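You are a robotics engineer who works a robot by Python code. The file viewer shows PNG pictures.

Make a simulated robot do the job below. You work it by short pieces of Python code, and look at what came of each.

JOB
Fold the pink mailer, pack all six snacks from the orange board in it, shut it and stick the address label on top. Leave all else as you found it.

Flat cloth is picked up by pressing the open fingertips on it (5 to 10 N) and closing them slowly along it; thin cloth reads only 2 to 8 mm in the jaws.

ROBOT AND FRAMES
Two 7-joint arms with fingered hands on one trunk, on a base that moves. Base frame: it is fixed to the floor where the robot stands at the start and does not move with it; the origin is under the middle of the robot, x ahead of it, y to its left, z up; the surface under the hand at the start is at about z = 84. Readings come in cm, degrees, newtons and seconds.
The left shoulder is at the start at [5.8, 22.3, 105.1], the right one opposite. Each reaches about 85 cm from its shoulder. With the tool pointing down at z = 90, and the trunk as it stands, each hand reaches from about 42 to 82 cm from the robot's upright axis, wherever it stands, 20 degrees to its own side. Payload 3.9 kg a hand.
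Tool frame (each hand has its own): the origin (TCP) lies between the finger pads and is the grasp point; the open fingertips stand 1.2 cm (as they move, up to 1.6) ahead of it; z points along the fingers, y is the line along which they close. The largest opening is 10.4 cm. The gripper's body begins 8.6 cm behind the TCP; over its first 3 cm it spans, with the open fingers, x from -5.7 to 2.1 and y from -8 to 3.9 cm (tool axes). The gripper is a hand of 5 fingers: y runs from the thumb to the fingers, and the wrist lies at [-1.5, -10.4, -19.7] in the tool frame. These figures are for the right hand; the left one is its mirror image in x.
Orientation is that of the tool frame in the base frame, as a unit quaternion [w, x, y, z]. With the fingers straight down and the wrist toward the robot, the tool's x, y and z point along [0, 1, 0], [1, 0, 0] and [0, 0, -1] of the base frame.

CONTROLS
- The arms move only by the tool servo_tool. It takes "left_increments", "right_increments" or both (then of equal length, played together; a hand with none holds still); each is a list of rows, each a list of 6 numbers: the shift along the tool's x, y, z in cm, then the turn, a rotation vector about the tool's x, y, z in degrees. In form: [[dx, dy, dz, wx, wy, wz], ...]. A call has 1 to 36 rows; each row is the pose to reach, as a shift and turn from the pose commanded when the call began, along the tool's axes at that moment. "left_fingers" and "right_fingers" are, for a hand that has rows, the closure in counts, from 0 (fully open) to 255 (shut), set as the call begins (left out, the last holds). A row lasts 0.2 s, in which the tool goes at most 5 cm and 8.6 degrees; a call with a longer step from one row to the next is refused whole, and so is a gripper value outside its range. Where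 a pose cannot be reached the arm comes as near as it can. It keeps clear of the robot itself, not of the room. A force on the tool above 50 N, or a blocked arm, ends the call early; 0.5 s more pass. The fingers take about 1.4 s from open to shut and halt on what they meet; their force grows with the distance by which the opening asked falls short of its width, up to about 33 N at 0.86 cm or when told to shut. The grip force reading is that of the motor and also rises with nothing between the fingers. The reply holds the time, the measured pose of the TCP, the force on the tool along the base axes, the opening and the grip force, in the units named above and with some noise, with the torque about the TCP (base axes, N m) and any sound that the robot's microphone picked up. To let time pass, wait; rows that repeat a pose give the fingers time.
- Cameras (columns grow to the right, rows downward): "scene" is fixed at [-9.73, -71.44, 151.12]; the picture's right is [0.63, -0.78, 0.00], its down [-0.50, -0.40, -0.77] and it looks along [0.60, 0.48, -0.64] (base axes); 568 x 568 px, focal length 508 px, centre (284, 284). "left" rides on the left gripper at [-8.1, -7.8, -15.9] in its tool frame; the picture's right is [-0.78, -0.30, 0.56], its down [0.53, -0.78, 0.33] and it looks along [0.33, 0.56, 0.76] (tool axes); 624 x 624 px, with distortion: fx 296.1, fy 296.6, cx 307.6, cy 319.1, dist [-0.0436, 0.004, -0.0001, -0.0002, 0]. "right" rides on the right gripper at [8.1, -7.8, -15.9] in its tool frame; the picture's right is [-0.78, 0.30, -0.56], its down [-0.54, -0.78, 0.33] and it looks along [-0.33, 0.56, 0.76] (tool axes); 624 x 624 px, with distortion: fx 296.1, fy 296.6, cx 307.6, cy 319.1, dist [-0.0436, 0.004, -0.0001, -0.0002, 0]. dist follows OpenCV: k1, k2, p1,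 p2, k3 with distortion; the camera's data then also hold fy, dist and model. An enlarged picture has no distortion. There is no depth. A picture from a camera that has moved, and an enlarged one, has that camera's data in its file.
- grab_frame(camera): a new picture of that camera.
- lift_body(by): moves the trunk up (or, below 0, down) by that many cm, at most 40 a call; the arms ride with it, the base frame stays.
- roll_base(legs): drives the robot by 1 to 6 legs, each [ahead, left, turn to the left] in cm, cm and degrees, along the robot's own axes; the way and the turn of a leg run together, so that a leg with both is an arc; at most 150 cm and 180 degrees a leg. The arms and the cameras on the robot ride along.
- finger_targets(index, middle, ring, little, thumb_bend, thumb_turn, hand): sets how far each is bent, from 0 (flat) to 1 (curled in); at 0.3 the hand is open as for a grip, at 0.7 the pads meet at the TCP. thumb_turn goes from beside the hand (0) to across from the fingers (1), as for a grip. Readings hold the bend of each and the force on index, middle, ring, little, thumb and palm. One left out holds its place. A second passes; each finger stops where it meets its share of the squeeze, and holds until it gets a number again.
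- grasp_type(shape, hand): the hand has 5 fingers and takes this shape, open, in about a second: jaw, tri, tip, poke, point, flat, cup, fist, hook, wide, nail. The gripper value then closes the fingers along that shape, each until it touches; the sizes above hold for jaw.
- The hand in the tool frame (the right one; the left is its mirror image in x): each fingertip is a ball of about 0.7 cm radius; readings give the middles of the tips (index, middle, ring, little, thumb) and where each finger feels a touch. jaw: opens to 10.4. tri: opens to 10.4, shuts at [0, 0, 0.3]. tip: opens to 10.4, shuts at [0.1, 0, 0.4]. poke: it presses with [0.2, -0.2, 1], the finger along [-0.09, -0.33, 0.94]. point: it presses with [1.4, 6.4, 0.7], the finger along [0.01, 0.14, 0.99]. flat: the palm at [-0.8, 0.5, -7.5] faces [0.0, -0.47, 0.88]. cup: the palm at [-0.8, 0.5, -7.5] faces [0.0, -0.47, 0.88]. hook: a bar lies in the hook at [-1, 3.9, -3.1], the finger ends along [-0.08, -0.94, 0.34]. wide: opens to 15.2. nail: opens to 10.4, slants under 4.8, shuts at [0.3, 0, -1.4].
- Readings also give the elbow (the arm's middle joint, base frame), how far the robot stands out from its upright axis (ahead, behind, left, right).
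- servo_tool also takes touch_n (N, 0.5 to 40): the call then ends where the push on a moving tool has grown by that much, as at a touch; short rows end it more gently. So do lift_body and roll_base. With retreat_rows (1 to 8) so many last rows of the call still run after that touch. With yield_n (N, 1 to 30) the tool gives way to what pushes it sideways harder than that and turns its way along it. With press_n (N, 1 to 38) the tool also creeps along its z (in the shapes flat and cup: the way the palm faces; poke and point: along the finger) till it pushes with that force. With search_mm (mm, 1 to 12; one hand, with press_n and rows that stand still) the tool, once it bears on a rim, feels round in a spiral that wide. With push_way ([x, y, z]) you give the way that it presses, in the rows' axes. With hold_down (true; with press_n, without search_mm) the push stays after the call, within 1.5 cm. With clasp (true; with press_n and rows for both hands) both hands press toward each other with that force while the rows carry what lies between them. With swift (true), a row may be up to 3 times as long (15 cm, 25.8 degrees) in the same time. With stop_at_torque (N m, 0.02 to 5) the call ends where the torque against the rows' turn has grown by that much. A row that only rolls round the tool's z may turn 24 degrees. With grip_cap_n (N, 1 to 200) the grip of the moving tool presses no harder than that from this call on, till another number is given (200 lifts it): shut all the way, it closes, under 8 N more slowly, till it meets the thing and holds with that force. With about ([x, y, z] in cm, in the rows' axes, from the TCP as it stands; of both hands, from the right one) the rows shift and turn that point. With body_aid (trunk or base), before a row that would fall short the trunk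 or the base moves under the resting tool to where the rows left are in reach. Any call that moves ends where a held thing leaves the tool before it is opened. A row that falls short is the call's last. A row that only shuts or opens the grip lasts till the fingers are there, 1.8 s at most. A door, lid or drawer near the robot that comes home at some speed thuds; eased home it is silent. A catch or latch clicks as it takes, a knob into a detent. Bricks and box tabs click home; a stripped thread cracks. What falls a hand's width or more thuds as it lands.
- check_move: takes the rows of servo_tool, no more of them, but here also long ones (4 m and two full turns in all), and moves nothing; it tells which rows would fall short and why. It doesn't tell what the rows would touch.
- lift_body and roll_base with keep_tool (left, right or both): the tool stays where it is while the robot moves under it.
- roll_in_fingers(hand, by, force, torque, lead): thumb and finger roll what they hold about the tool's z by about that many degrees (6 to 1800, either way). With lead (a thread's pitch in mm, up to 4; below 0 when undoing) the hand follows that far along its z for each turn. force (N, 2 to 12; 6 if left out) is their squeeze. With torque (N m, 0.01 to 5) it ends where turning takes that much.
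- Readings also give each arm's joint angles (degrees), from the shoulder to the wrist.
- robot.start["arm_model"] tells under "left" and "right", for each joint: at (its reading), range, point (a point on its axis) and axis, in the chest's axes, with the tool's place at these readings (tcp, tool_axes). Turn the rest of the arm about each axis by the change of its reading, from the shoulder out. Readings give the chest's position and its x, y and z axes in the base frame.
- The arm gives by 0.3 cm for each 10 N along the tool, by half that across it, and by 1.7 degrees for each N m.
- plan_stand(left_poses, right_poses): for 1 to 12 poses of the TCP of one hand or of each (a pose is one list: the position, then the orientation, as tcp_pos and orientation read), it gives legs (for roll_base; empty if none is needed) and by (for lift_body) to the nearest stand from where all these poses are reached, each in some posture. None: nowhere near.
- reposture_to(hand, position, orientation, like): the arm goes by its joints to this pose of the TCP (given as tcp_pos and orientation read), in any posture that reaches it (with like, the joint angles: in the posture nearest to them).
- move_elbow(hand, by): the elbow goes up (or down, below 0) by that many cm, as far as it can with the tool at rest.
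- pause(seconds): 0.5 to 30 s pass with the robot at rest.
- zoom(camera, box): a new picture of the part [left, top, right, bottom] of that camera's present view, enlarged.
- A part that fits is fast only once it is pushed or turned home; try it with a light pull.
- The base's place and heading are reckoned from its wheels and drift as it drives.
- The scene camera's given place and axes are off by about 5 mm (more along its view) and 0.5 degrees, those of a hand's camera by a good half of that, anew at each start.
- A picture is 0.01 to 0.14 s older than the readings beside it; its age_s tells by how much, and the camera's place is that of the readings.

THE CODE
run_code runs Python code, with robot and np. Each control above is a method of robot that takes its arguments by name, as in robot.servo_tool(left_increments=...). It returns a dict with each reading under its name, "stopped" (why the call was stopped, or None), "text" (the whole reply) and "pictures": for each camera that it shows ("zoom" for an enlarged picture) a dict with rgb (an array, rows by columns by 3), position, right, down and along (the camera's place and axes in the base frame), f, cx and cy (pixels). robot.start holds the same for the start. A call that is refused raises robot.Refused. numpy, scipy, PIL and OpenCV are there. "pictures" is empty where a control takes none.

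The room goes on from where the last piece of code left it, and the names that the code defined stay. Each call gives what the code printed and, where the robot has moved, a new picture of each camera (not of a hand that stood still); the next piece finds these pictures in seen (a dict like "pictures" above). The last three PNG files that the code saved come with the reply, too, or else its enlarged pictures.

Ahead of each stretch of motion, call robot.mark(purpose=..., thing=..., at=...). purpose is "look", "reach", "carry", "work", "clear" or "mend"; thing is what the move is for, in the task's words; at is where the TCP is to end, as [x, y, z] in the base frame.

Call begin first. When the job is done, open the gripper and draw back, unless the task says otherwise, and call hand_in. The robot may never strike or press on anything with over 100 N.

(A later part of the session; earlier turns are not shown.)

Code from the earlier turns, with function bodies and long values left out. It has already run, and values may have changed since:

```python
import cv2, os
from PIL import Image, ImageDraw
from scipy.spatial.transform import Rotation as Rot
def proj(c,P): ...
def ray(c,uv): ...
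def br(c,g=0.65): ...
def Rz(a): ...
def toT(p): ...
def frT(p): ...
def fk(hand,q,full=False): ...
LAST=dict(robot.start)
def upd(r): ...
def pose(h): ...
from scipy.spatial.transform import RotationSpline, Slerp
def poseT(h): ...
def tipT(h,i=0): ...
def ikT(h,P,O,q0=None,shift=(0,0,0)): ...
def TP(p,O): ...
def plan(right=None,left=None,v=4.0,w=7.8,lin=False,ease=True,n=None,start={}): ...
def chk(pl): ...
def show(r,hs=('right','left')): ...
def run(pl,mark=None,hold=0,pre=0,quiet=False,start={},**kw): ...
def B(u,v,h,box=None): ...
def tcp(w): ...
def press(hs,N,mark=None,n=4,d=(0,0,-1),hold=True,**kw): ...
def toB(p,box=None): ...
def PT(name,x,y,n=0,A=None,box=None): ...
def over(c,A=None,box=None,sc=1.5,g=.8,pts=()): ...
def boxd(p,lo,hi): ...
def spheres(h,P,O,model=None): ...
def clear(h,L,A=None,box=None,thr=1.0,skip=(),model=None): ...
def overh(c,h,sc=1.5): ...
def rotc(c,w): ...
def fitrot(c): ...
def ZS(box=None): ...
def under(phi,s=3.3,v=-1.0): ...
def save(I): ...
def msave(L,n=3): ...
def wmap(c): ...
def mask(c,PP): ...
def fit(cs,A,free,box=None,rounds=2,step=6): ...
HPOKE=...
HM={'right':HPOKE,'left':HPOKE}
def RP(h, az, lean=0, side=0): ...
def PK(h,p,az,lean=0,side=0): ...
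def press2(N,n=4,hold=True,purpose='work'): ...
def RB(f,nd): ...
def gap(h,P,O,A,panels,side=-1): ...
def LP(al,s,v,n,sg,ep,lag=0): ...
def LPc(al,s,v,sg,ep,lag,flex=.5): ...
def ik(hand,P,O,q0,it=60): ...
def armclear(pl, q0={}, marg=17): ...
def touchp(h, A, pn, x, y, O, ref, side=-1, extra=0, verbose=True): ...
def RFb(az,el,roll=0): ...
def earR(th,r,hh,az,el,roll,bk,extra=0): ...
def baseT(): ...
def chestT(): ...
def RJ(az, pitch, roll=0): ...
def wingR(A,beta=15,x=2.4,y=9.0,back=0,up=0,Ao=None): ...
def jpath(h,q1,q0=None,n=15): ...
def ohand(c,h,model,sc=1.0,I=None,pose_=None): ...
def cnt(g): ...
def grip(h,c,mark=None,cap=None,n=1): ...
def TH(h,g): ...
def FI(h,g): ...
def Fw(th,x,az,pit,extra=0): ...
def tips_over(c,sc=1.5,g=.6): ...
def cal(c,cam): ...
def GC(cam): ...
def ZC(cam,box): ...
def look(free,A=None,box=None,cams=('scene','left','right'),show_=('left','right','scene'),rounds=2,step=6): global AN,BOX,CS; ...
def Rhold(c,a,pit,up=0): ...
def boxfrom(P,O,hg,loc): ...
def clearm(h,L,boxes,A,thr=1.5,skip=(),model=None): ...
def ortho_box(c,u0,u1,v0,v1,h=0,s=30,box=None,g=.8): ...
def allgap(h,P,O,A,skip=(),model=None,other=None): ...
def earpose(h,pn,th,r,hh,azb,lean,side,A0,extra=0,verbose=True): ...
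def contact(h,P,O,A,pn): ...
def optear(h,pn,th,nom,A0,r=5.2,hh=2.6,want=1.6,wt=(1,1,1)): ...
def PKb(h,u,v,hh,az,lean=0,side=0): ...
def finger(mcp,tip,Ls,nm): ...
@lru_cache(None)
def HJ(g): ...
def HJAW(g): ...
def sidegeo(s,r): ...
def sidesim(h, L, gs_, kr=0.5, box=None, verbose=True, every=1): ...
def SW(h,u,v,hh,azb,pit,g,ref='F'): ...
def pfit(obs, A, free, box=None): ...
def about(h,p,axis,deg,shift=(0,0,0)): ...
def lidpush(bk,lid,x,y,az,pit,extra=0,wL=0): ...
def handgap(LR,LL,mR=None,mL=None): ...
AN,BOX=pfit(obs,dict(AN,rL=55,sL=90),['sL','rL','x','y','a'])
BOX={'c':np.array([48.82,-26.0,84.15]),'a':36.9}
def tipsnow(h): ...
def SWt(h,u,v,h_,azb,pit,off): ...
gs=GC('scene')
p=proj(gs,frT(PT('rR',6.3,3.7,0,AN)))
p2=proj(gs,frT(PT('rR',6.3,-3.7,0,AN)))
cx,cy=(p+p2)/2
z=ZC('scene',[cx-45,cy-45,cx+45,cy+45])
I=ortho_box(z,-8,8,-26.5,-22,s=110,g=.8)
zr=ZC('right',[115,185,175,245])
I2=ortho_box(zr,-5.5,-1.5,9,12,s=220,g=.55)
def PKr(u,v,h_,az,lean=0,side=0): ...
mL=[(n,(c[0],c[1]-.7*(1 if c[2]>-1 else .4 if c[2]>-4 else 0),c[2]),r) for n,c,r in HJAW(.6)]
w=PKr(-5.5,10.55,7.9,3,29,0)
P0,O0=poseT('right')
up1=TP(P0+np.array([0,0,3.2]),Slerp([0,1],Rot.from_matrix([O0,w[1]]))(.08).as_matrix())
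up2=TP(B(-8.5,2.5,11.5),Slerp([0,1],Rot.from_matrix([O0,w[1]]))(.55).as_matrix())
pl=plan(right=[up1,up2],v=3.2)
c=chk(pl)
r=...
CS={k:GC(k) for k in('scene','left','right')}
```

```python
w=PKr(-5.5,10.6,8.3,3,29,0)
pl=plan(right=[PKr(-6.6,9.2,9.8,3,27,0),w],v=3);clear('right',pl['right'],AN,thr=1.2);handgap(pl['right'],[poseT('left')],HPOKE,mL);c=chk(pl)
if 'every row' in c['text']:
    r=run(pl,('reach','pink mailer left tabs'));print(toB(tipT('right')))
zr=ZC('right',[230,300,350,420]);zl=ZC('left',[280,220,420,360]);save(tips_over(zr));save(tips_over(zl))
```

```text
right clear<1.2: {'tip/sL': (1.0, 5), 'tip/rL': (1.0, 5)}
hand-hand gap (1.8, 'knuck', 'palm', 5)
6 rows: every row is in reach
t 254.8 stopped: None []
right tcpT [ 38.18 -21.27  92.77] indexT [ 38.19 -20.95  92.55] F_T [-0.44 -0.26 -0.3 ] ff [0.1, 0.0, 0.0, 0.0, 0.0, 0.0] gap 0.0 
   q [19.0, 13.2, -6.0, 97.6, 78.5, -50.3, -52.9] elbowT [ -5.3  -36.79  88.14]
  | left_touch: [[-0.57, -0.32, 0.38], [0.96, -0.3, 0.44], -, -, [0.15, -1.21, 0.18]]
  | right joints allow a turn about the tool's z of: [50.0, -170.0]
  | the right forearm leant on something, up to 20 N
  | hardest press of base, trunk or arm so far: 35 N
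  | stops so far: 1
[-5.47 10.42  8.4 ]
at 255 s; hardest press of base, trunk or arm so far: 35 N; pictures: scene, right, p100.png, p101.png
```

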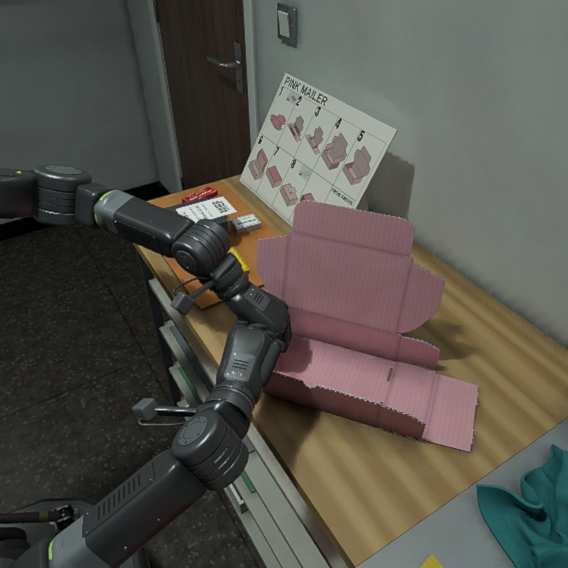

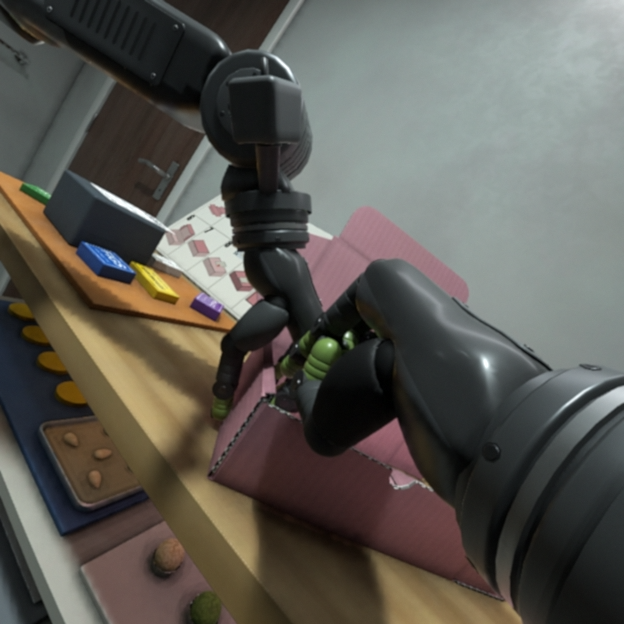

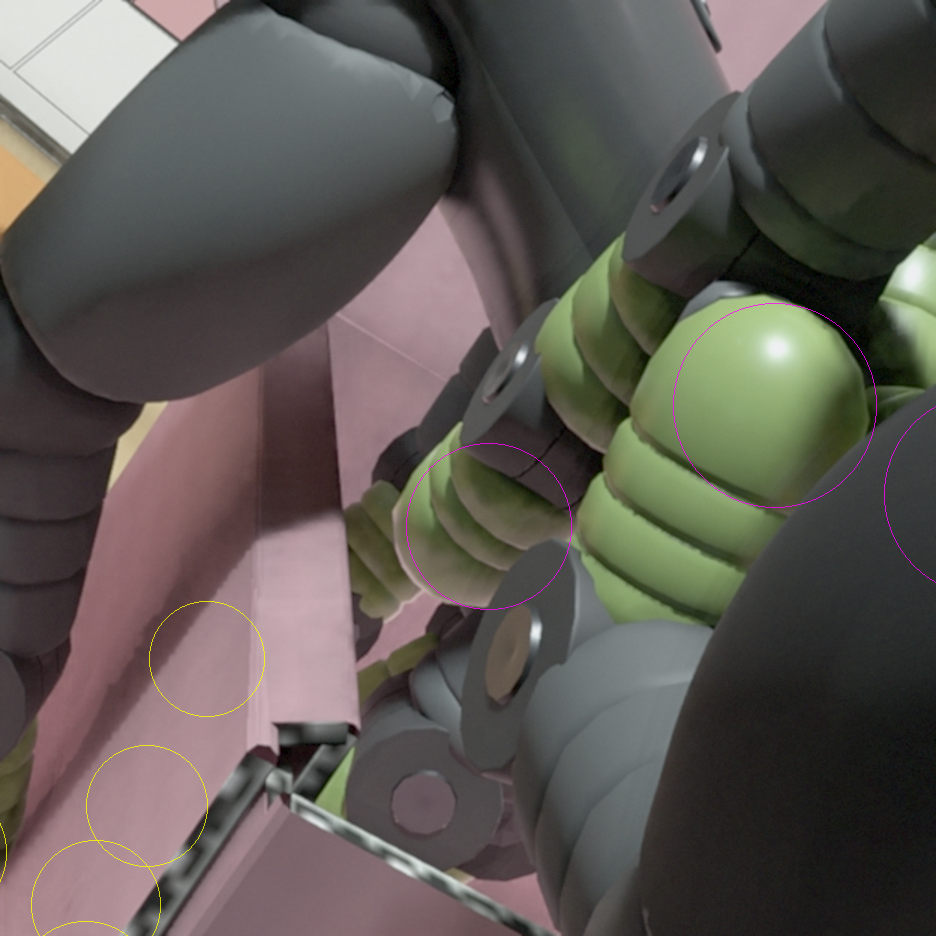

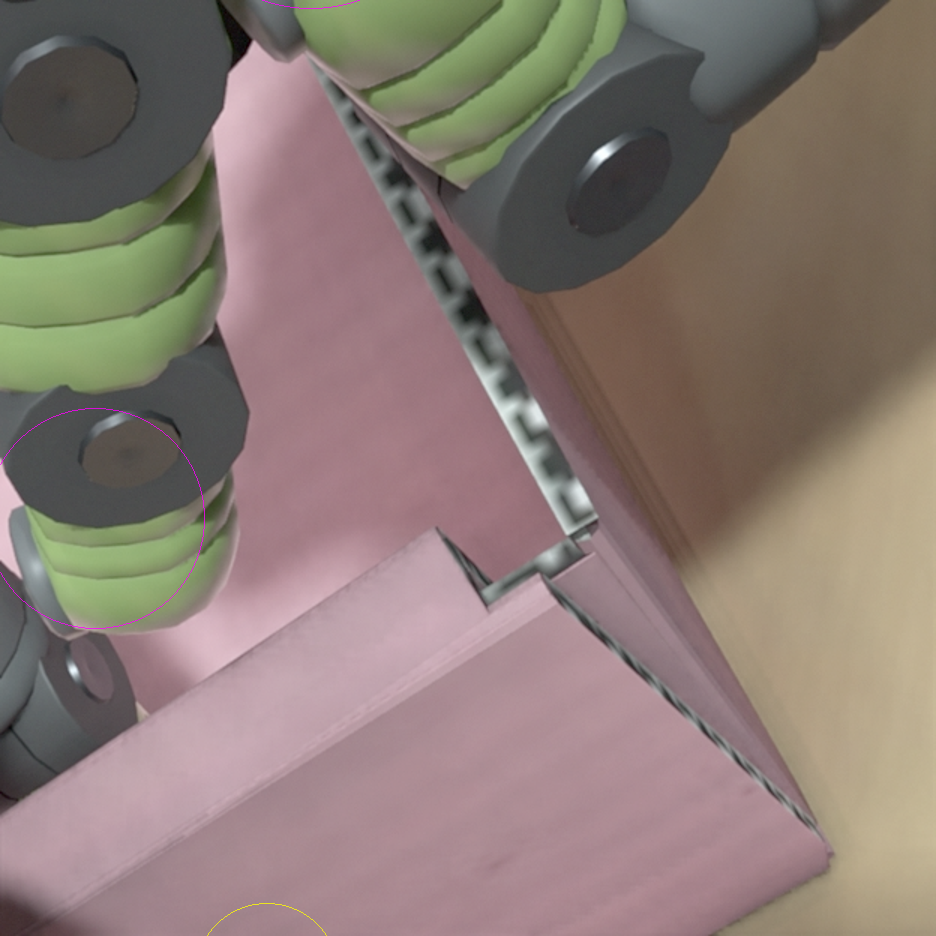

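```python
def tri2(obs,sc=1.5):
    A=np.zeros((3,3));b=np.zeros(3);R=[]
    for c,uv in obs:
        o,d=ray(c,np.array(uv)/sc) if False else (np.array(c['position']),None)
        u,v=np.array(uv)/sc
        if 'dist' in c and c.get('dist') is not None and np.any(c['dist']):
            x,y=cv2.undistortPoints(np.array([[[u,v]]],float),np.array([[c['f'],0,c['cx']],[0,c.get('fy',c['f']),c['cy']],[0,0,1]]),np.array(c['dist']))[0,0]
        else: x,y=(u-c['cx'])/c['f'],(v-c['cy'])/c.get('fy',c['f'])
        d=np.array(c['along'])+x*np.array(c['right'])+y*np.array(c['down']);d/=np.linalg.norm(d);M=np.eye(3)-np.outer(d,d);A+=M;b+=M@o;R.append((M,o))
    p=np.linalg.solve(A,b);return toT(p),round(float(max(np.linalg.norm(M@(p-o)) for M,o in R)),2)
for nm,a,b in(('tip',(482,525),(130,528)),('inner',(358,724),(437,528)),('outer',(272,724),(487,608))):
    p,e=tri2([(zr,a),(zl,b)]);print(nm,toB(p).round(2),e)
save(br(ZC('scene',[0,330,238,568]),.6).resize((900,900)))
q=np.array(LAST['right_joint angles']);c_,C_=chestT();print((fk('right',q,True)[2]@C_.T+c_).round(0))
```

```text
tip [-5.66 10.58  8.39] 0.06
inner [-7.08 10.91  6.94] 0.03
outer [-7.06 11.46  6.61] 0.01
[[-14. -21. 118.]
 [-15. -28. 118.]
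 [-13. -31. 109.]
 [ -5. -37.  88.]
 [  5. -37.  90.]
 [ 23. -37.  98.]
 [ 27. -33.  98.]]
at 255 s; hardest press of base, trunk or arm so far: 35 N; pictures: p102.png
```

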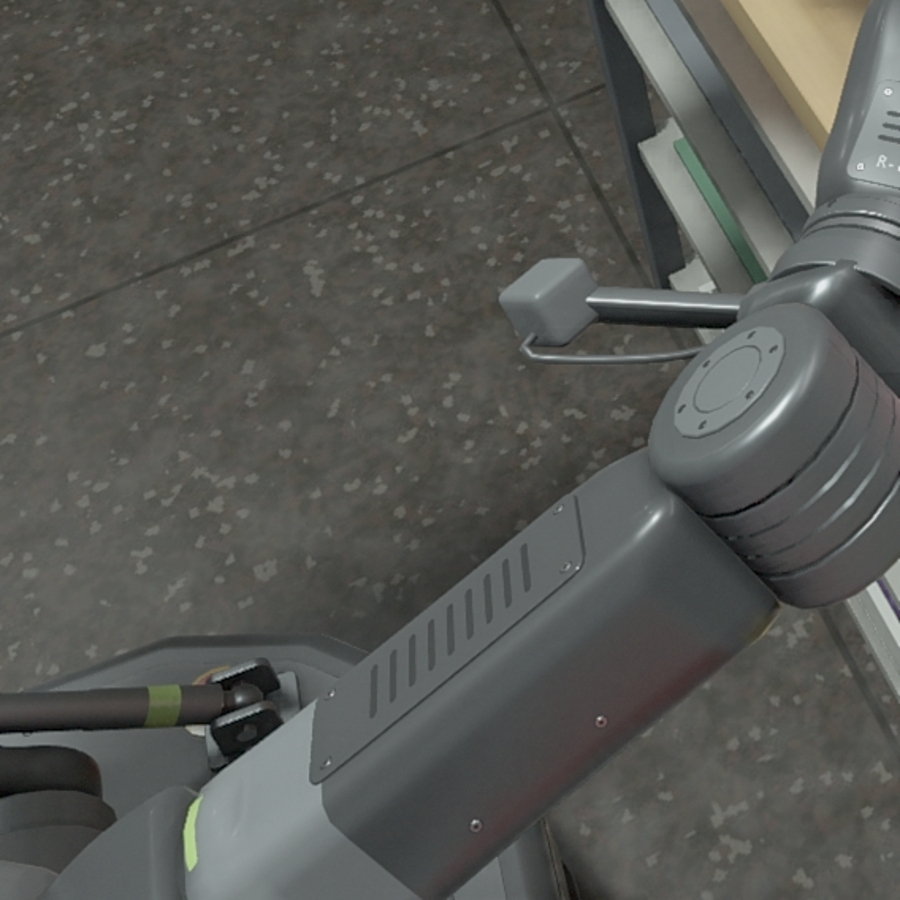

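```python
P,O=poseT('right');vb=Rz(BOX['a'])@np.array([0,1,0])
pl={'right':[(P+vb*.25+np.array([0,0,-.25]),O),(P+vb*.3+np.array([0,0,-.55]),O)]}
r=run(pl,('work','pink mailer left tabs'))
if not r['stopped']:
    r=press(('right',),24,None,n=7,hold=False);print(toB(tipT('right')),r['left_finger forces'],r['left_finger_gap'])
zr=ZC('right',[230,300,350,420]);zl=ZC('left',[280,220,420,360]);msave([tips_over(zr,1),tips_over(zl,1)],2)
```

```text
t 255.6 stopped: None []
right tcpT [ 38.15 -20.99  92.47] indexT [ 38.16 -20.67  92.24] F_T [ 0.04 -0.73 -0.2 ] ff [0.0, 0.0, 0.1, 0.0, 0.1, 0.0] gap 0.0 
   q [18.6, 13.1, -6.1, 97.5, 78.6, -50.0, -53.7] elbowT [ -5.27 -36.93  88.07]
  | left_touch: [[-0.55, -0.33, 0.41], [0.98, -0.3, 0.45], -, -, [0.13, -1.17, 0.24]]
  | right joints allow a turn about the tool's z of: [50.0, -170.0]
  | the right forearm leant on something, up to 52 N
  | hardest press of base, trunk or arm so far: 52 N
  | stops so far: 1
t 256.5 stopped: stopped in row 2 (right hand): the arm was blocked (forearm on something outside); the commanded pose is now the measured one []
right tcpT [ 38.13 -21.08  92.44] indexT [ 38.14 -20.77  92.21] F_T [ 0.38 -0.19  0.  ] ff [0.0, 0.1, 0.1, 0.0, 0.0, 0.0] gap 0.0 
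   q [18.8, 13.2, -6.0, 97.5, 78.5, -50.0, -53.8] elbowT [ -5.4  -37.08  87.83]
  | left_mean force: [-2.27, -1.27, 5.46]
  | left_touch: [[-0.58, -0.27, 0.34], [1.19, -0.32, 0.46], -, -, [0.09, -1.14, 0.27]]
  | right_mean force: [0.27, 0.22, 0.18]
  | right joints allow a turn about the tool's z of: [50.0, -170.0]
  | the right forearm leant on something, up to 59 N
  | hardest press of base, trunk or arm so far: 59 N
  | stops so far: 2
  | stopped in row 2 (right hand): the arm was blocked (forearm on something outside); the commanded pose is now the measured one
[-5.4  10.6   8.06] [4.8, 4.8, 0.0, 0.1, 9.2, 0.1] 0.32
at 256 s; hardest press of base, trunk or arm so far: 59 N; pictures: scene, p103.png
```

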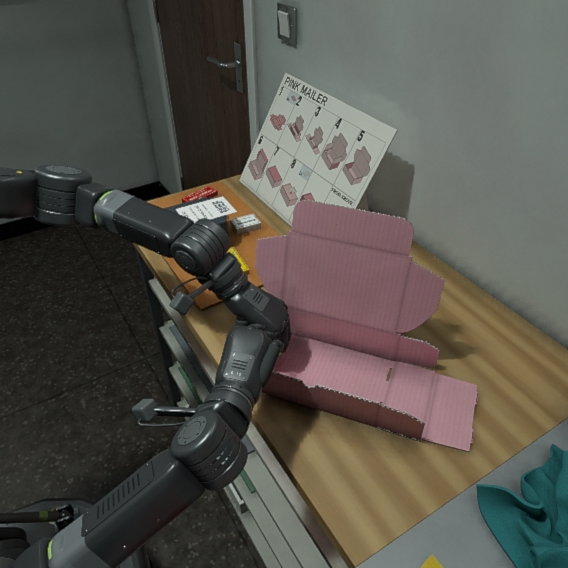

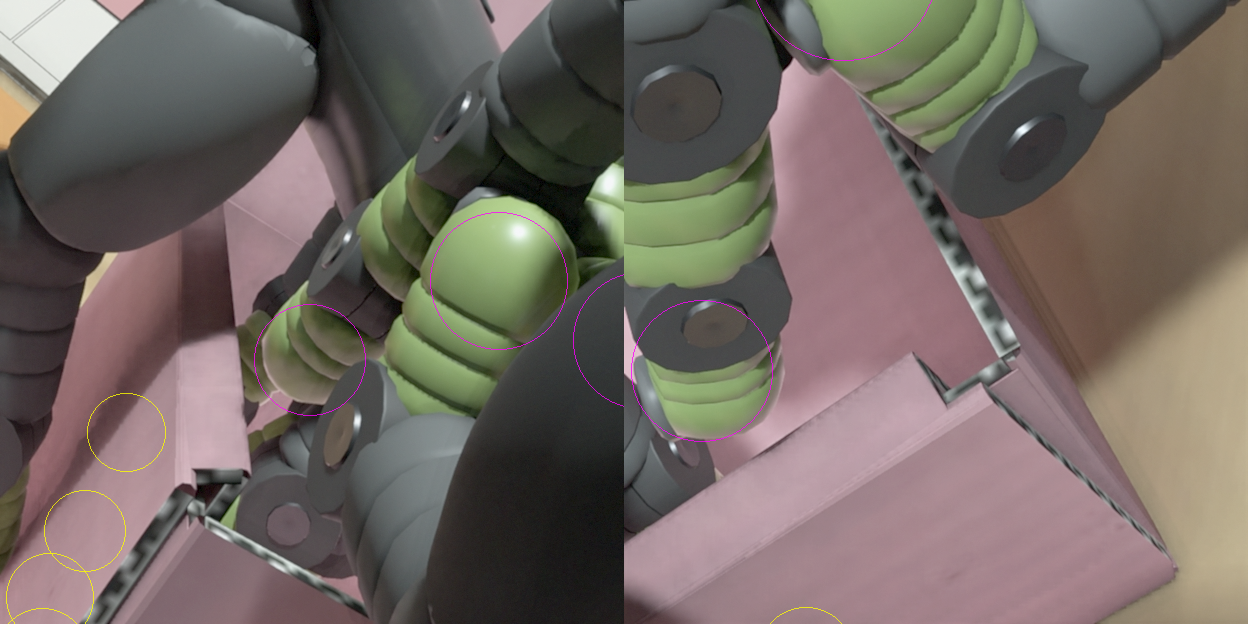

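```python
pics={}
def scan(n,v,d=0):
    if isinstance(v,dict):
        if 'rgb' in v and 'position' in v:pics[n]=v
        elif d<3:
            for k,x in v.items():scan(n+'.'+str(k),x,d+1)
    elif isinstance(v,(list,tuple)) and d<2 and len(v)<20:
        for k,x in enumerate(v):scan(n+'.'+str(k),x,d+1)
for n,v in list(globals().items()):
    if n not in('pics',) and not n.startswith('__'):scan(n,v)
scan('start',robot.start)
hits=[];seenp=set()
for n,c in pics.items():
    p=frT([-4,-39,81]);d=p-np.array(c['position']);z_=d@np.array(c['along'])
    if z_>3:
        uv=proj(c,p);key=tuple(np.round(c['position']))+(round(c['f']),)
        if -40<uv[0]<c['rgb'].shape[1]+40 and -40<uv[1]<c['rgb'].shape[0]+40 and np.linalg.norm(d)/z_<1.9 and key not in seenp:seenp.add(key);hits.append((n,uv));print(n,uv,toT(c['position']).round(0))
print(len(pics))
L_=[]
for n,uv in hits[:4]:
    I=br(pics[n],.55);D=ImageDraw.Draw(I);D.ellipse([uv[0]-6,uv[1]-6,uv[0]+6,uv[1]+6],outline=(255,255,0));L_.append(I)
if L_:msave(L_,2)
```

```text
92
at 256 s; hardest press of base, trunk or arm so far: 59 N; pictures: none, as the robot has not moved
```

```python
robot.mark(purpose='mend',thing='right elbow',at=[round(float(x),1) for x in pose('right')[0]])
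r=upd(robot.lift_body(by=8,keep_tool='both'));show(r);print(chestT(),toB(tipT('right')),[toB(tipT('left',i)).round(1) for i in range(5)])
zr=ZC('right',[230,300,350,420]);zl=ZC('left',[280,220,420,360]);msave([tips_over(zr,1),tips_over(zl,1)],2)
```

```text
t 258.3 stopped: None []
right tcpT [ 38.03 -21.2   92.28] indexT [ 38.04 -20.88  92.05] F_T [ 0.38 -0.19 -0.2 ] ff [0.0, 0.0, 0.1, 0.0, 0.0, 0.0] gap 0.0 
   q [15.2, 9.5, -4.8, 83.6, 87.7, -49.2, -73.6] elbowT [ -6.64 -34.7   95.48]
left tcpT [ 41.26 -18.78  85.84] indexT [ 40.89 -19.3   85.43] F_T [-0.44 -0.26  2.3 ] ff [5.1, 5.3, 0.1, 0.0, 10.1, 0.0] gap 0.29 
   q [62.6, 8.8, -80.4, 59.9, 58.7, -43.9, 8.7] elbowT [ 19.3   14.93 111.47]
  | left_touch: [[-0.63, -0.27, 0.42], [1.06, -0.33, 0.33], -, -, [0.08, -1.18, 0.22]]
  | the right forearm leant on something, up to 30 N
  | hardest press of base, trunk or arm so far: 59 N
  | stops so far: 2
(array([-16.99,  -5.42, 126.17]), array([[ 0.99,  0.14,  0.  ],
       [-0.14,  0.99, -0.  ],
       [-0.  ,  0.  ,  1.  ]])) [-5.55 10.56  7.9 ] [array([-2.3, 10.1,  1.3]), array([-0.6, 10. ,  1.3]), array([1. , 9.8, 1.7]), array([2.5, 9.9, 3.1]), array([-1.7, 12. ,  1.5])]
at 258 s; hardest press of base, trunk or arm so far: 59 N; pictures: scene, p104.png
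```

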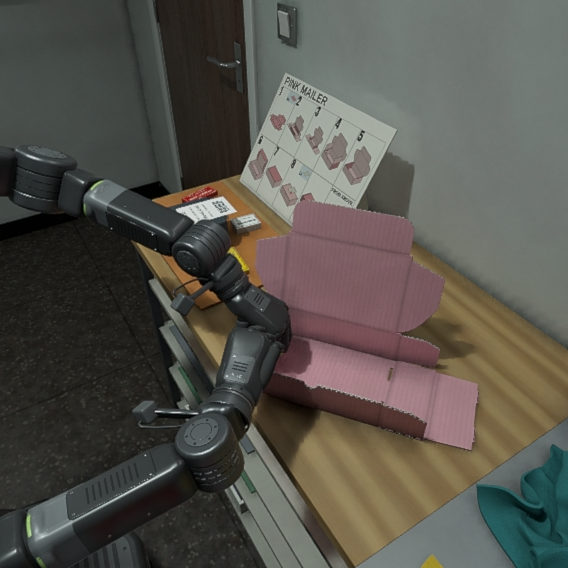

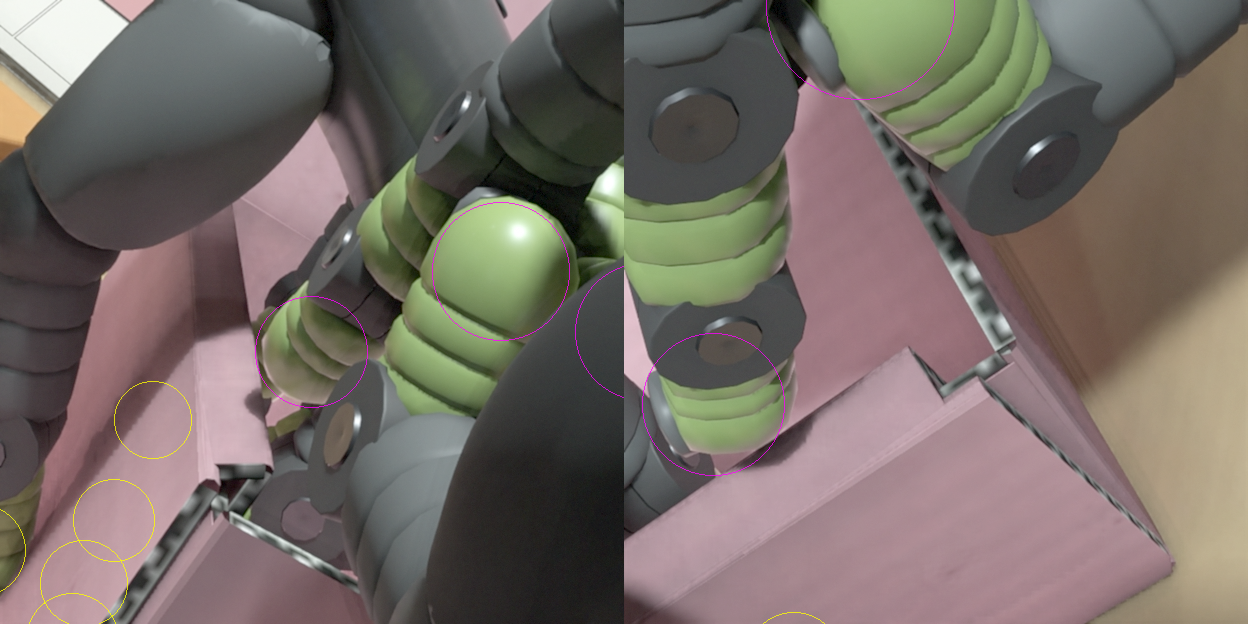

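```python
T3={}
for nm,a,b in(('tip',(318,350),(103,388)),('inner',(272,466),(285,348)),('outer',(214,464),(320,400))):
    p,e=tri2([(zr,a),(zl,b)],1);T3[nm]=toB(p);print(nm,toB(p).round(2),e)
dv=float(np.clip(T3['inner'][1]-.02-T3['tip'][1],-.3,.4));print(dv)
P,O=poseT('right')
r=run({'right':[(P+vb*dv+np.array([0,0,-.15]),O)]*2},('work','pink mailer left tabs'))
if not r['stopped'] and 'leant' not in r['text']:
    r=press(('right',),24,None,n=7,hold=False);print(toB(tipT('right')),r['left_finger forces'],r['left_finger_gap'])
zr=ZC('right',[230,300,350,420]);zl=ZC('left',[280,220,420,360]);msave([tips_over(zr,1),tips_over(zl,1)],2)
```

```text
tip [-5.81 10.59  8.04] 0.0
inner [-7.35 10.71  7.03] 0.0
outer [-7.36 11.27  6.73] 0.02
0.09721547300464195
t 259.1 stopped: None []
right tcpT [ 38.06 -21.22  92.25] indexT [ 38.07 -20.91  92.02] F_T [ 0.62  0.95 -0.4 ] ff [0.1, 0.1, 0.0, 0.0, 0.1, 0.1] gap 0.0 
   q [15.2, 10.5, -6.2, 83.3, 89.1, -48.0, -74.0] elbowT [ -6.98 -35.15  95.58]
  | left_touch: [[-0.59, -0.32, 0.4], [1.17, -0.28, 0.42], -, -, [-0.01, -1.24, 0.18]]
  | right joints allow a turn about the tool's z of: [50.0, -150.0]
  | hardest press of base, trunk or arm so far: 59 N
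  | stops so far: 2
t 261.1 stopped: None []
right tcpT [ 38.21 -21.42  89.12] indexT [ 38.3  -21.05  89.  ] F_T [ 3.27 -4.9   9.3 ] ff [3.7, 7.7, 0.0, 0.0, 0.0, 0.0] gap 0.0 
   q [15.3, 8.8, -4.8, 76.9, 92.8, -49.0, -82.3] elbowT [ -6.62 -34.44  95.42]
  | left_mean force: [-0.83, 1.47, 1.52]
  | left_touch: [[-0.56, -0.25, 0.39], [1.08, -0.34, 0.4], -, -, [0.14, -1.17, 0.3]]
  | right_mean force: [0.43, -2.69, 4.5]
  | right_touch: [[1.06, 0.73, -1.33], [-0.99, -0.22, -2.67], -, -, -]
  | right joints allow a turn about the tool's z of: [50.0, -140.0]
  | hardest press of base, trunk or arm so far: 59 N
  | stops so far: 2
[-5.44 10.27  4.85] [4.0, 4.4, 0.0, 0.0, 10.5, 0.0] 0.21
at 261 s; hardest press of base, trunk or arm so far: 59 N; pictures: scene, right, p105.png
```

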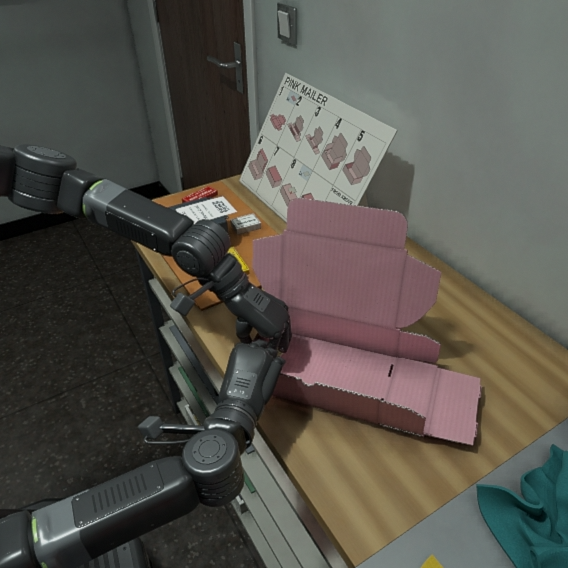

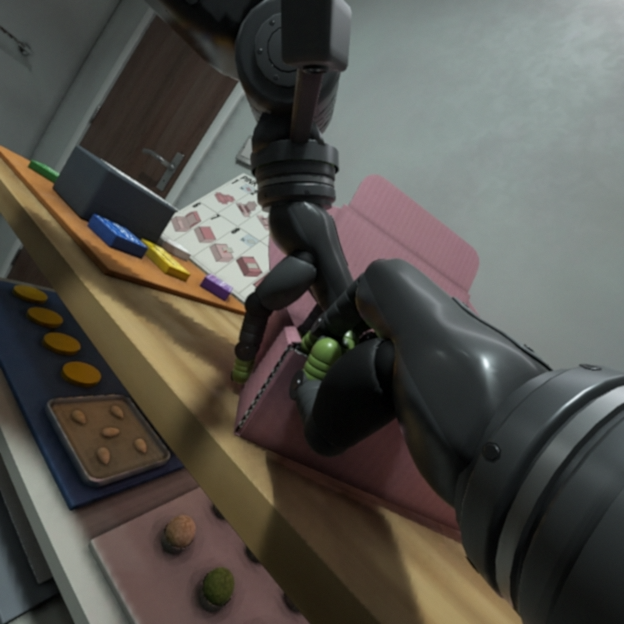

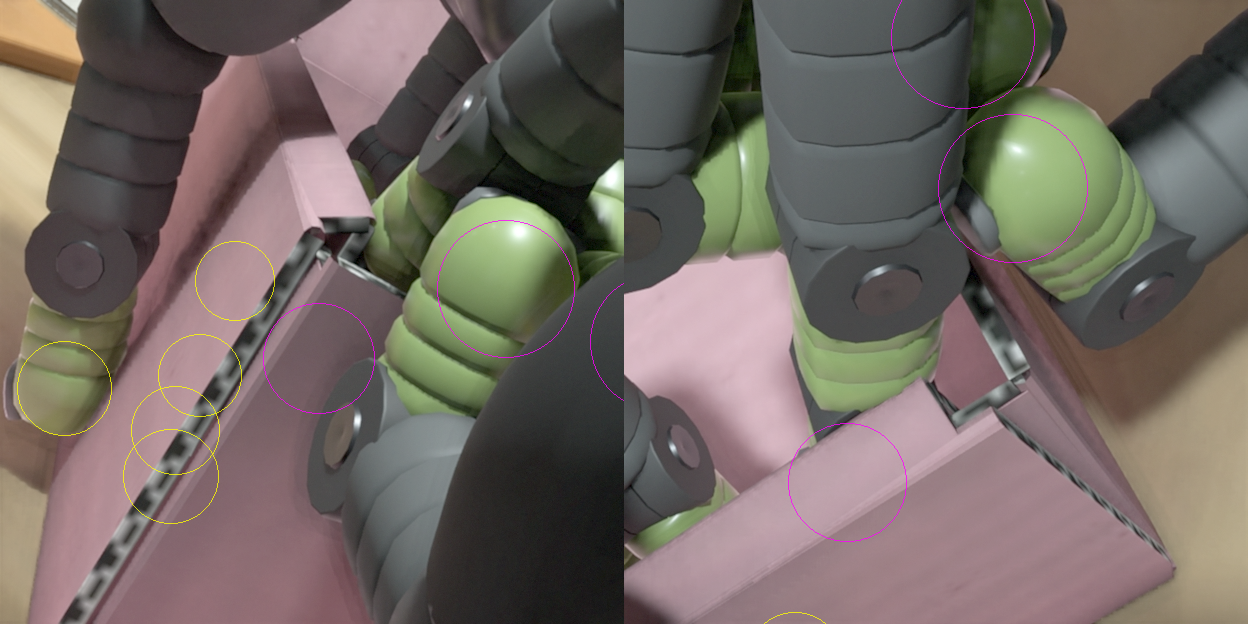

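```python
P,O=poseT('right')
pl={'right':[(P+vb*a+np.array([0,0,b]),O) for a,b in((-.25,1.2),(-.3,2.6),(0,3.7),(.55,3.9))]}
r=run(pl,('mend','pink mailer left tabs'));print(toB(tipT('right')),r['left_finger forces'],r['left_finger_gap'],toT(r['left_force']))
zr=ZC('right',[230,300,350,420]);zl=ZC('left',[280,220,420,360]);msave([tips_over(zr,1),tips_over(zl,1)],2)
```

```text
t 262.3 stopped: None []
right tcpT [ 37.81 -20.75  92.53] indexT [ 37.63 -20.5   92.27] F_T [-0.57 -0.2  -0.1 ] ff [0.0, 0.0, 0.1, 0.0, 0.0, 0.0] gap 0.0 
   q [15.0, 13.0, -9.6, 84.8, 90.9, -44.8, -72.6] elbowT [ -7.23 -36.52  96.01]
  | left_touch: [[-0.67, -0.33, 0.41], [1.05, -0.19, 0.45], -, [4.22, -0.07, -1.16], [0.11, -1.2, 0.29]]
  | right joints allow a turn about the tool's z of: [50.0, -160.0]
  | hardest press of base, trunk or arm so far: 59 N
  | stops so far: 2
[-5.65 11.12  8.12] [4.4, 5.2, 0.3, 0.5, 10.6, 0.0] 0.18 [0.41 0.04 1.  ]
at 262 s; hardest press of base, trunk or arm so far: 59 N; pictures: scene, right, p106.png
```

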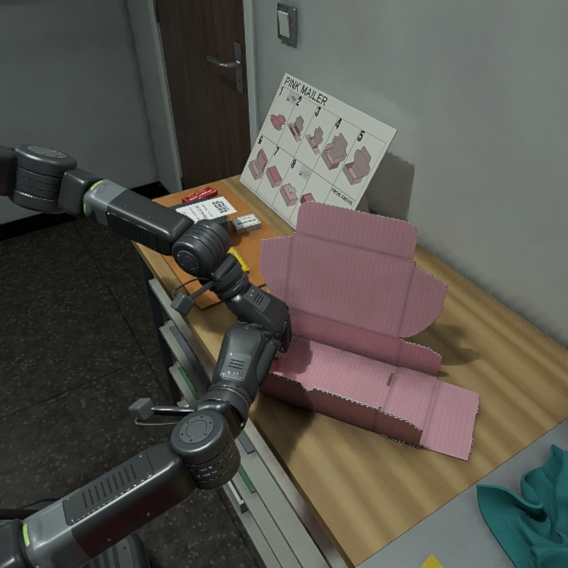

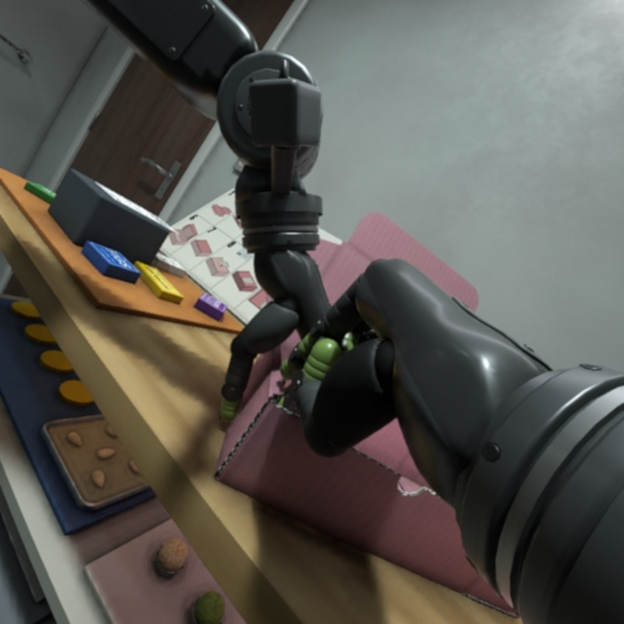

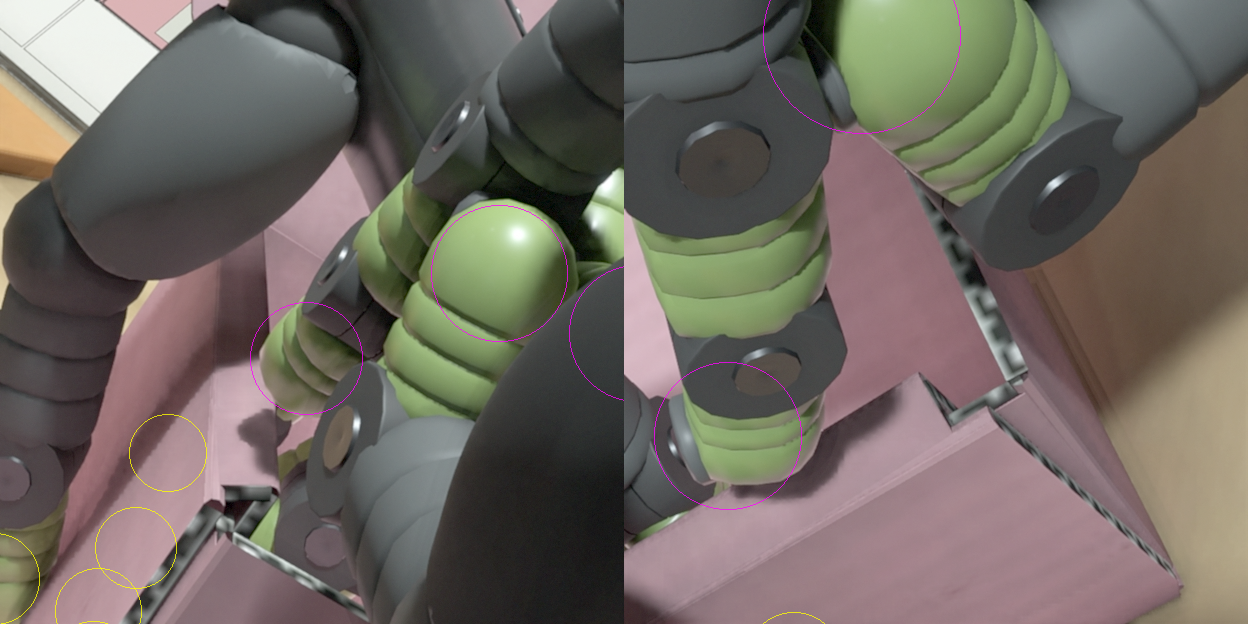

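```python
for nm,a,b in(('tip',(313,357),(130,425)),('inner',(278,488),(296,373)),('outer',(219,486),(331,428))):
    p,e=tri2([(zr,a),(zl,b)],1);T3[nm]=toB(p);print(nm,toB(p).round(2),e)
look(['x','y','a'],dict(AN,F=85),show_=('scene',))
```

```text
tip [-5.98 11.21  8.25] 0.05
inner [-7.33 11.03  7.11] 0.02
outer [-7.32 11.6   6.8 ] 0.0
{} [ 48.73 -26.13  84.15] 33.9
at 262 s; hardest press of base, trunk or arm so far: 59 N; pictures: p107.png
```

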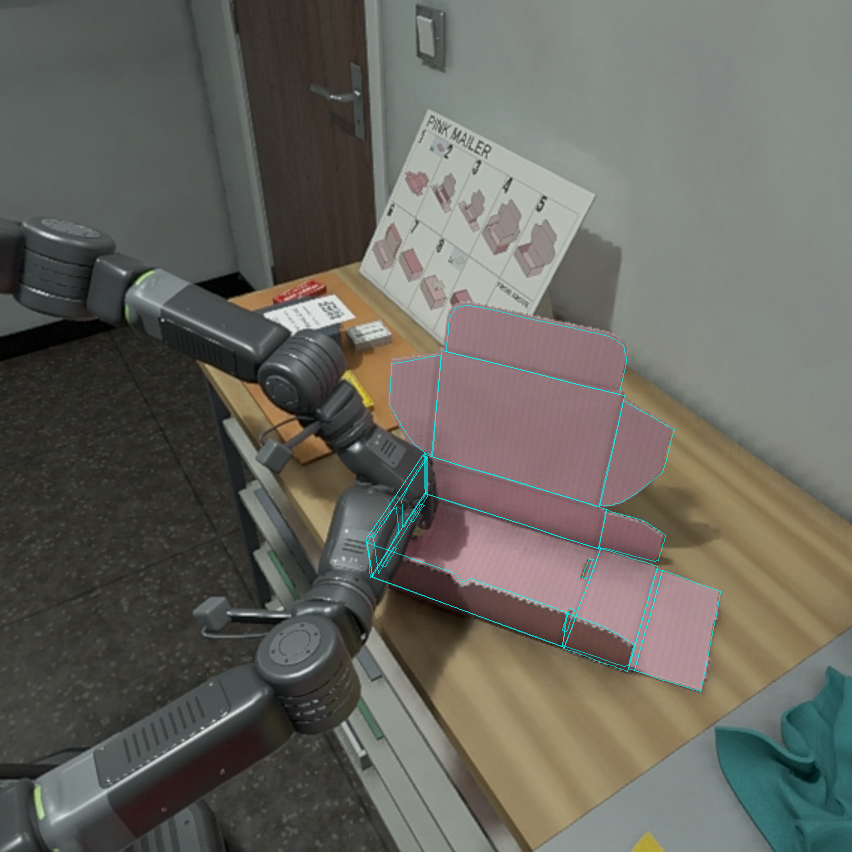

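```python
P,O=poseT('right');vb=Rz(BOX['a'])@np.array([0,1,0])
pl={'right':[(P+vb*.2+np.array([0,0,-b]),O) for b in(.1,.4,.7,1.0,1.25,1.5,1.7,1.7)]}
r=run(pl,('work','pink mailer left tabs'),touch_n=25);print(toB(tipT('right')),r['left_finger forces'],r['left_finger_gap'],toT(r['left_force']))
zr=ZC('right',[230,300,350,420]);zl=ZC('left',[280,220,420,360]);msave([tips_over(zr,1),tips_over(zl,1)],2)
```

```text
t 264.5 stopped: None []
right tcpT [ 37.42 -20.68  91.3 ] indexT [ 37.73 -20.13  91.31] F_T [-5.87 -1.39 11.  ] ff [10.5, 0.0, 0.0, 0.0, 0.0, 0.0] gap 0.0 
   q [14.4, 12.0, -8.8, 82.8, 92.9, -45.4, -76.6] elbowT [ -7.48 -35.92  95.54]
  | left_touch: [[-0.56, -0.27, 0.39], [1.1, -0.14, 0.51], [2.68, -0.13, 0.05], [4.29, -0.12, -1.22], [0.0, -1.22, 0.23]]
  | right_touch: [[-0.19, 0.24, 0.74], -, -, -, -]
  | right joints allow a turn about the tool's z of: [50.0, -150.0]
  | hardest press of base, trunk or arm so far: 59 N
  | stops so far: 2
[-5.79 11.1   7.16] [4.6, 6.3, 0.3, 0.4, 9.3, 0.0] 0.14 [ 2.76 -0.64 -1.1 ]
at 264 s; hardest press of base, trunk or arm so far: 59 N; pictures: scene, right, p108.png
```

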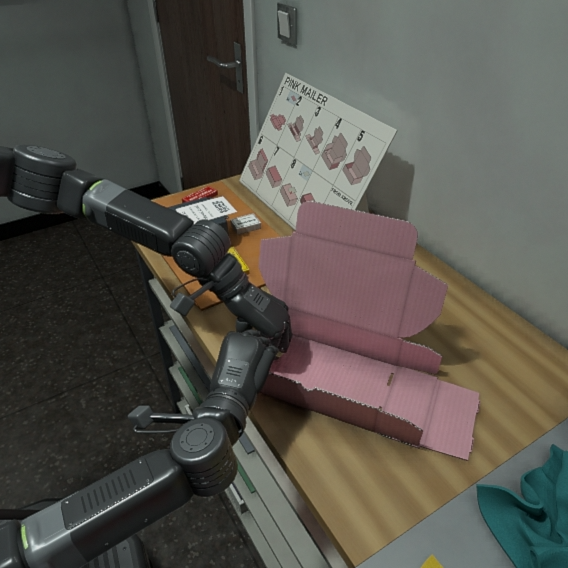

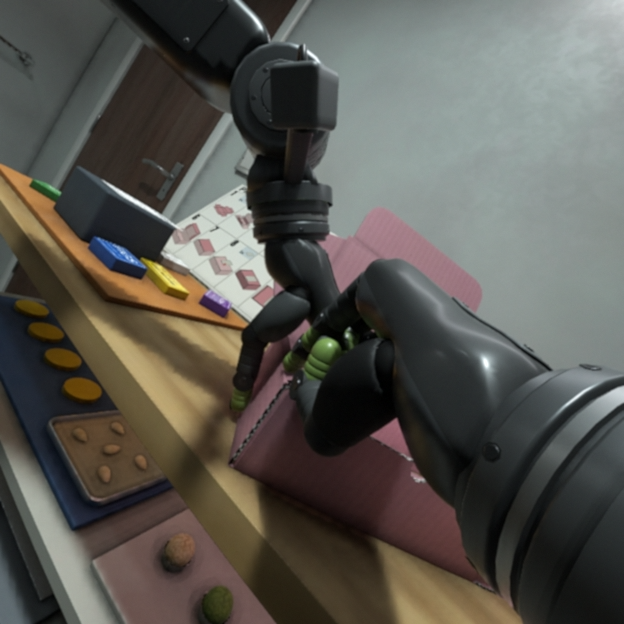

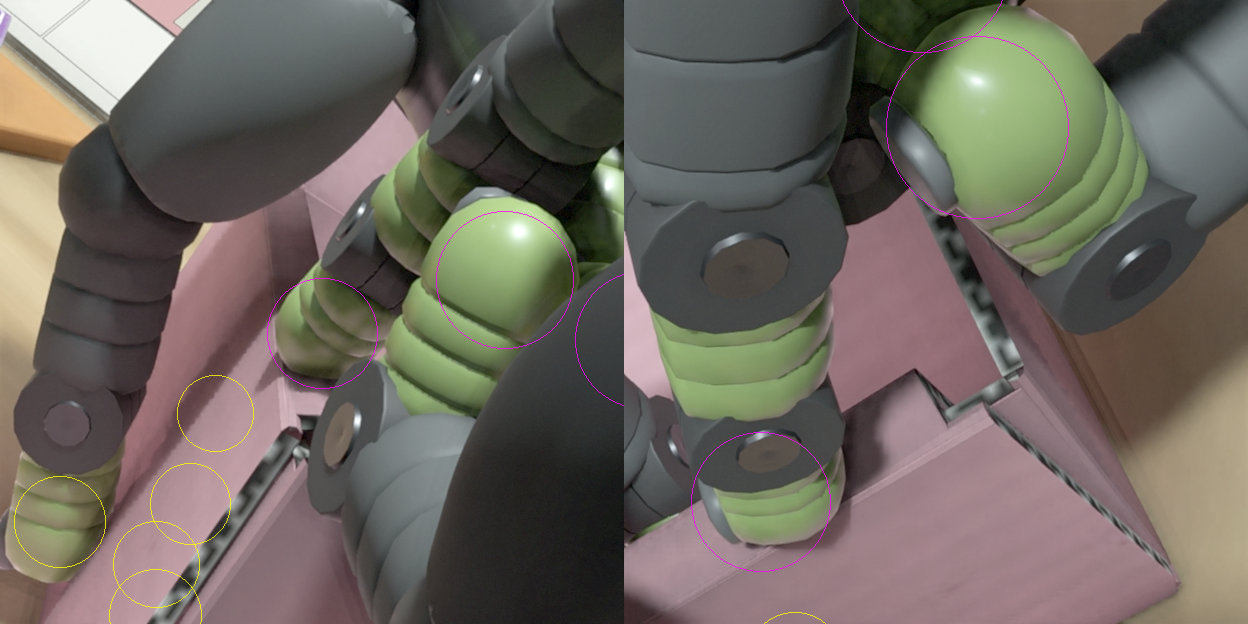

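```python
P,O=poseT('right');ub=Rz(BOX['a'])@np.array([1,0,0])
pl={'right':[(P-ub*.15*b+np.array([0,0,-b]),O) for b in(.2,.4,.6,.8,1.0,1.0)]}
r=run(pl,('work','pink mailer left tabs'),touch_n=18);print(toB(tipT('right')),r['left_finger forces'],r['left_finger_gap'],toT(r['left_force']))
zr=ZC('right',[230,300,350,420]);zl=ZC('left',[280,220,420,360]);msave([tips_over(zr,1),tips_over(zl,1)],2)
```

```text
t 265.9 stopped: None []
right tcpT [ 37.19 -20.83  91.08] indexT [ 37.74 -20.21  91.26] F_T [-7.75 -0.23 21.2 ] ff [21.7, 0.0, 0.0, 0.0, 0.1, 0.1] gap 0.0 
   q [14.2, 12.5, -9.3, 81.8, 95.6, -44.9, -79.1] elbowT [ -7.88 -36.16  95.64]
  | left_touch: [[-0.62, -0.21, 0.38], [1.24, -0.11, 0.48], -, [4.42, -0.04, -1.12], [0.08, -1.08, 0.29]]
  | right_touch: [[-0.11, 0.49, 0.82], -, -, -, -]
  | right joints allow a turn about the tool's z of: [50.0, -150.0]
  | hardest press of base, trunk or arm so far: 59 N
  | stops so far: 2
[-5.82 11.03  7.11] [4.7, 7.1, 0.0, 0.6, 9.0, 0.0] 0.11 [ 3.61 -0.98 -0.3 ]
at 266 s; hardest press of base, trunk or arm so far: 59 N; pictures: scene, right, p109.png
```

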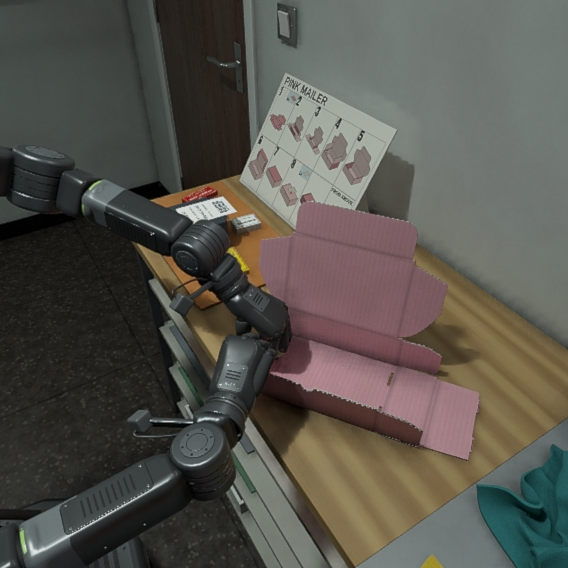

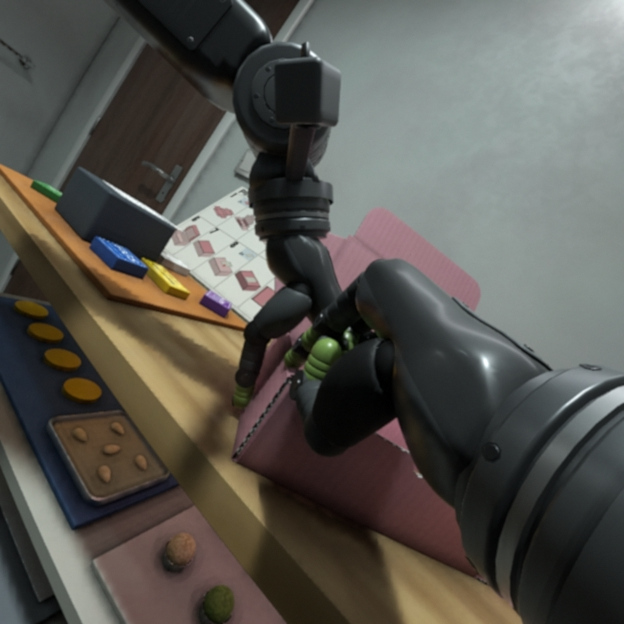

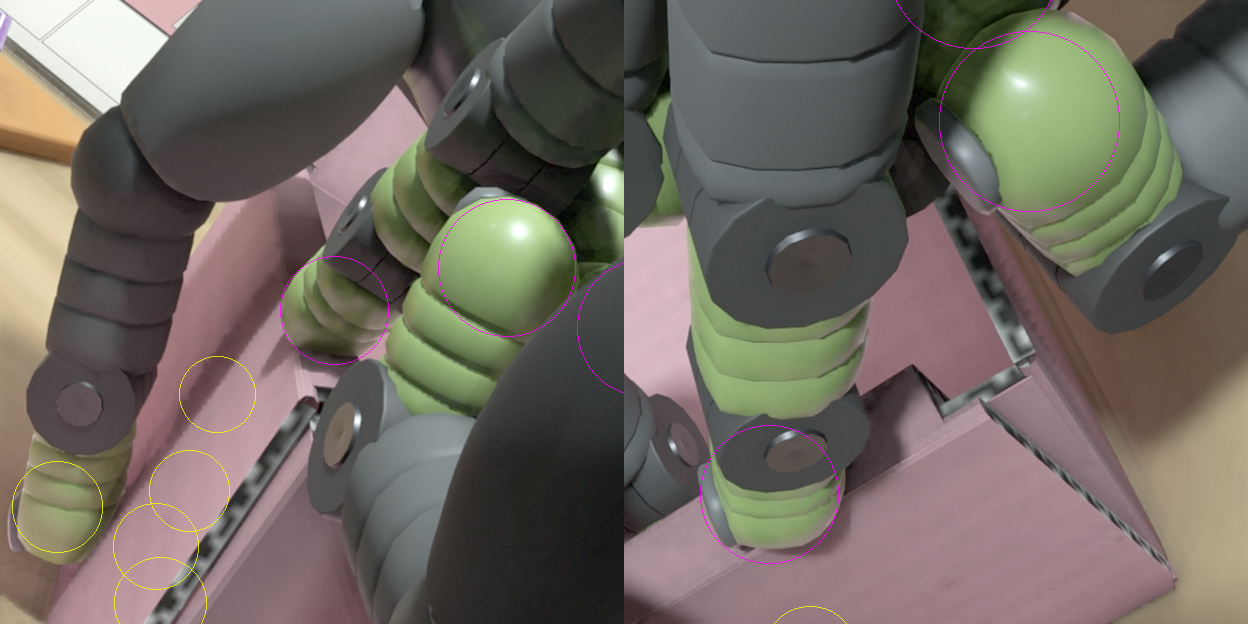

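```python
zr=ZC('right',[265,330,325,390]);zl=ZC('left',[290,290,380,380]);save(tips_over(zr));save(tips_over(zl))
print(LAST['right_fingertips'][0],toB(poseT('right')[0]+poseT('right')[1]@np.array([-0.11,0.49,0.82])),toB(tipT('right')))
```

```text
[0.07, 0.67, 0.52] [-5.68 10.88  6.77] [-5.82 11.03  7.11]
at 266 s; hardest press of base, trunk or arm so far: 59 N; pictures: p110.png, p111.png
```

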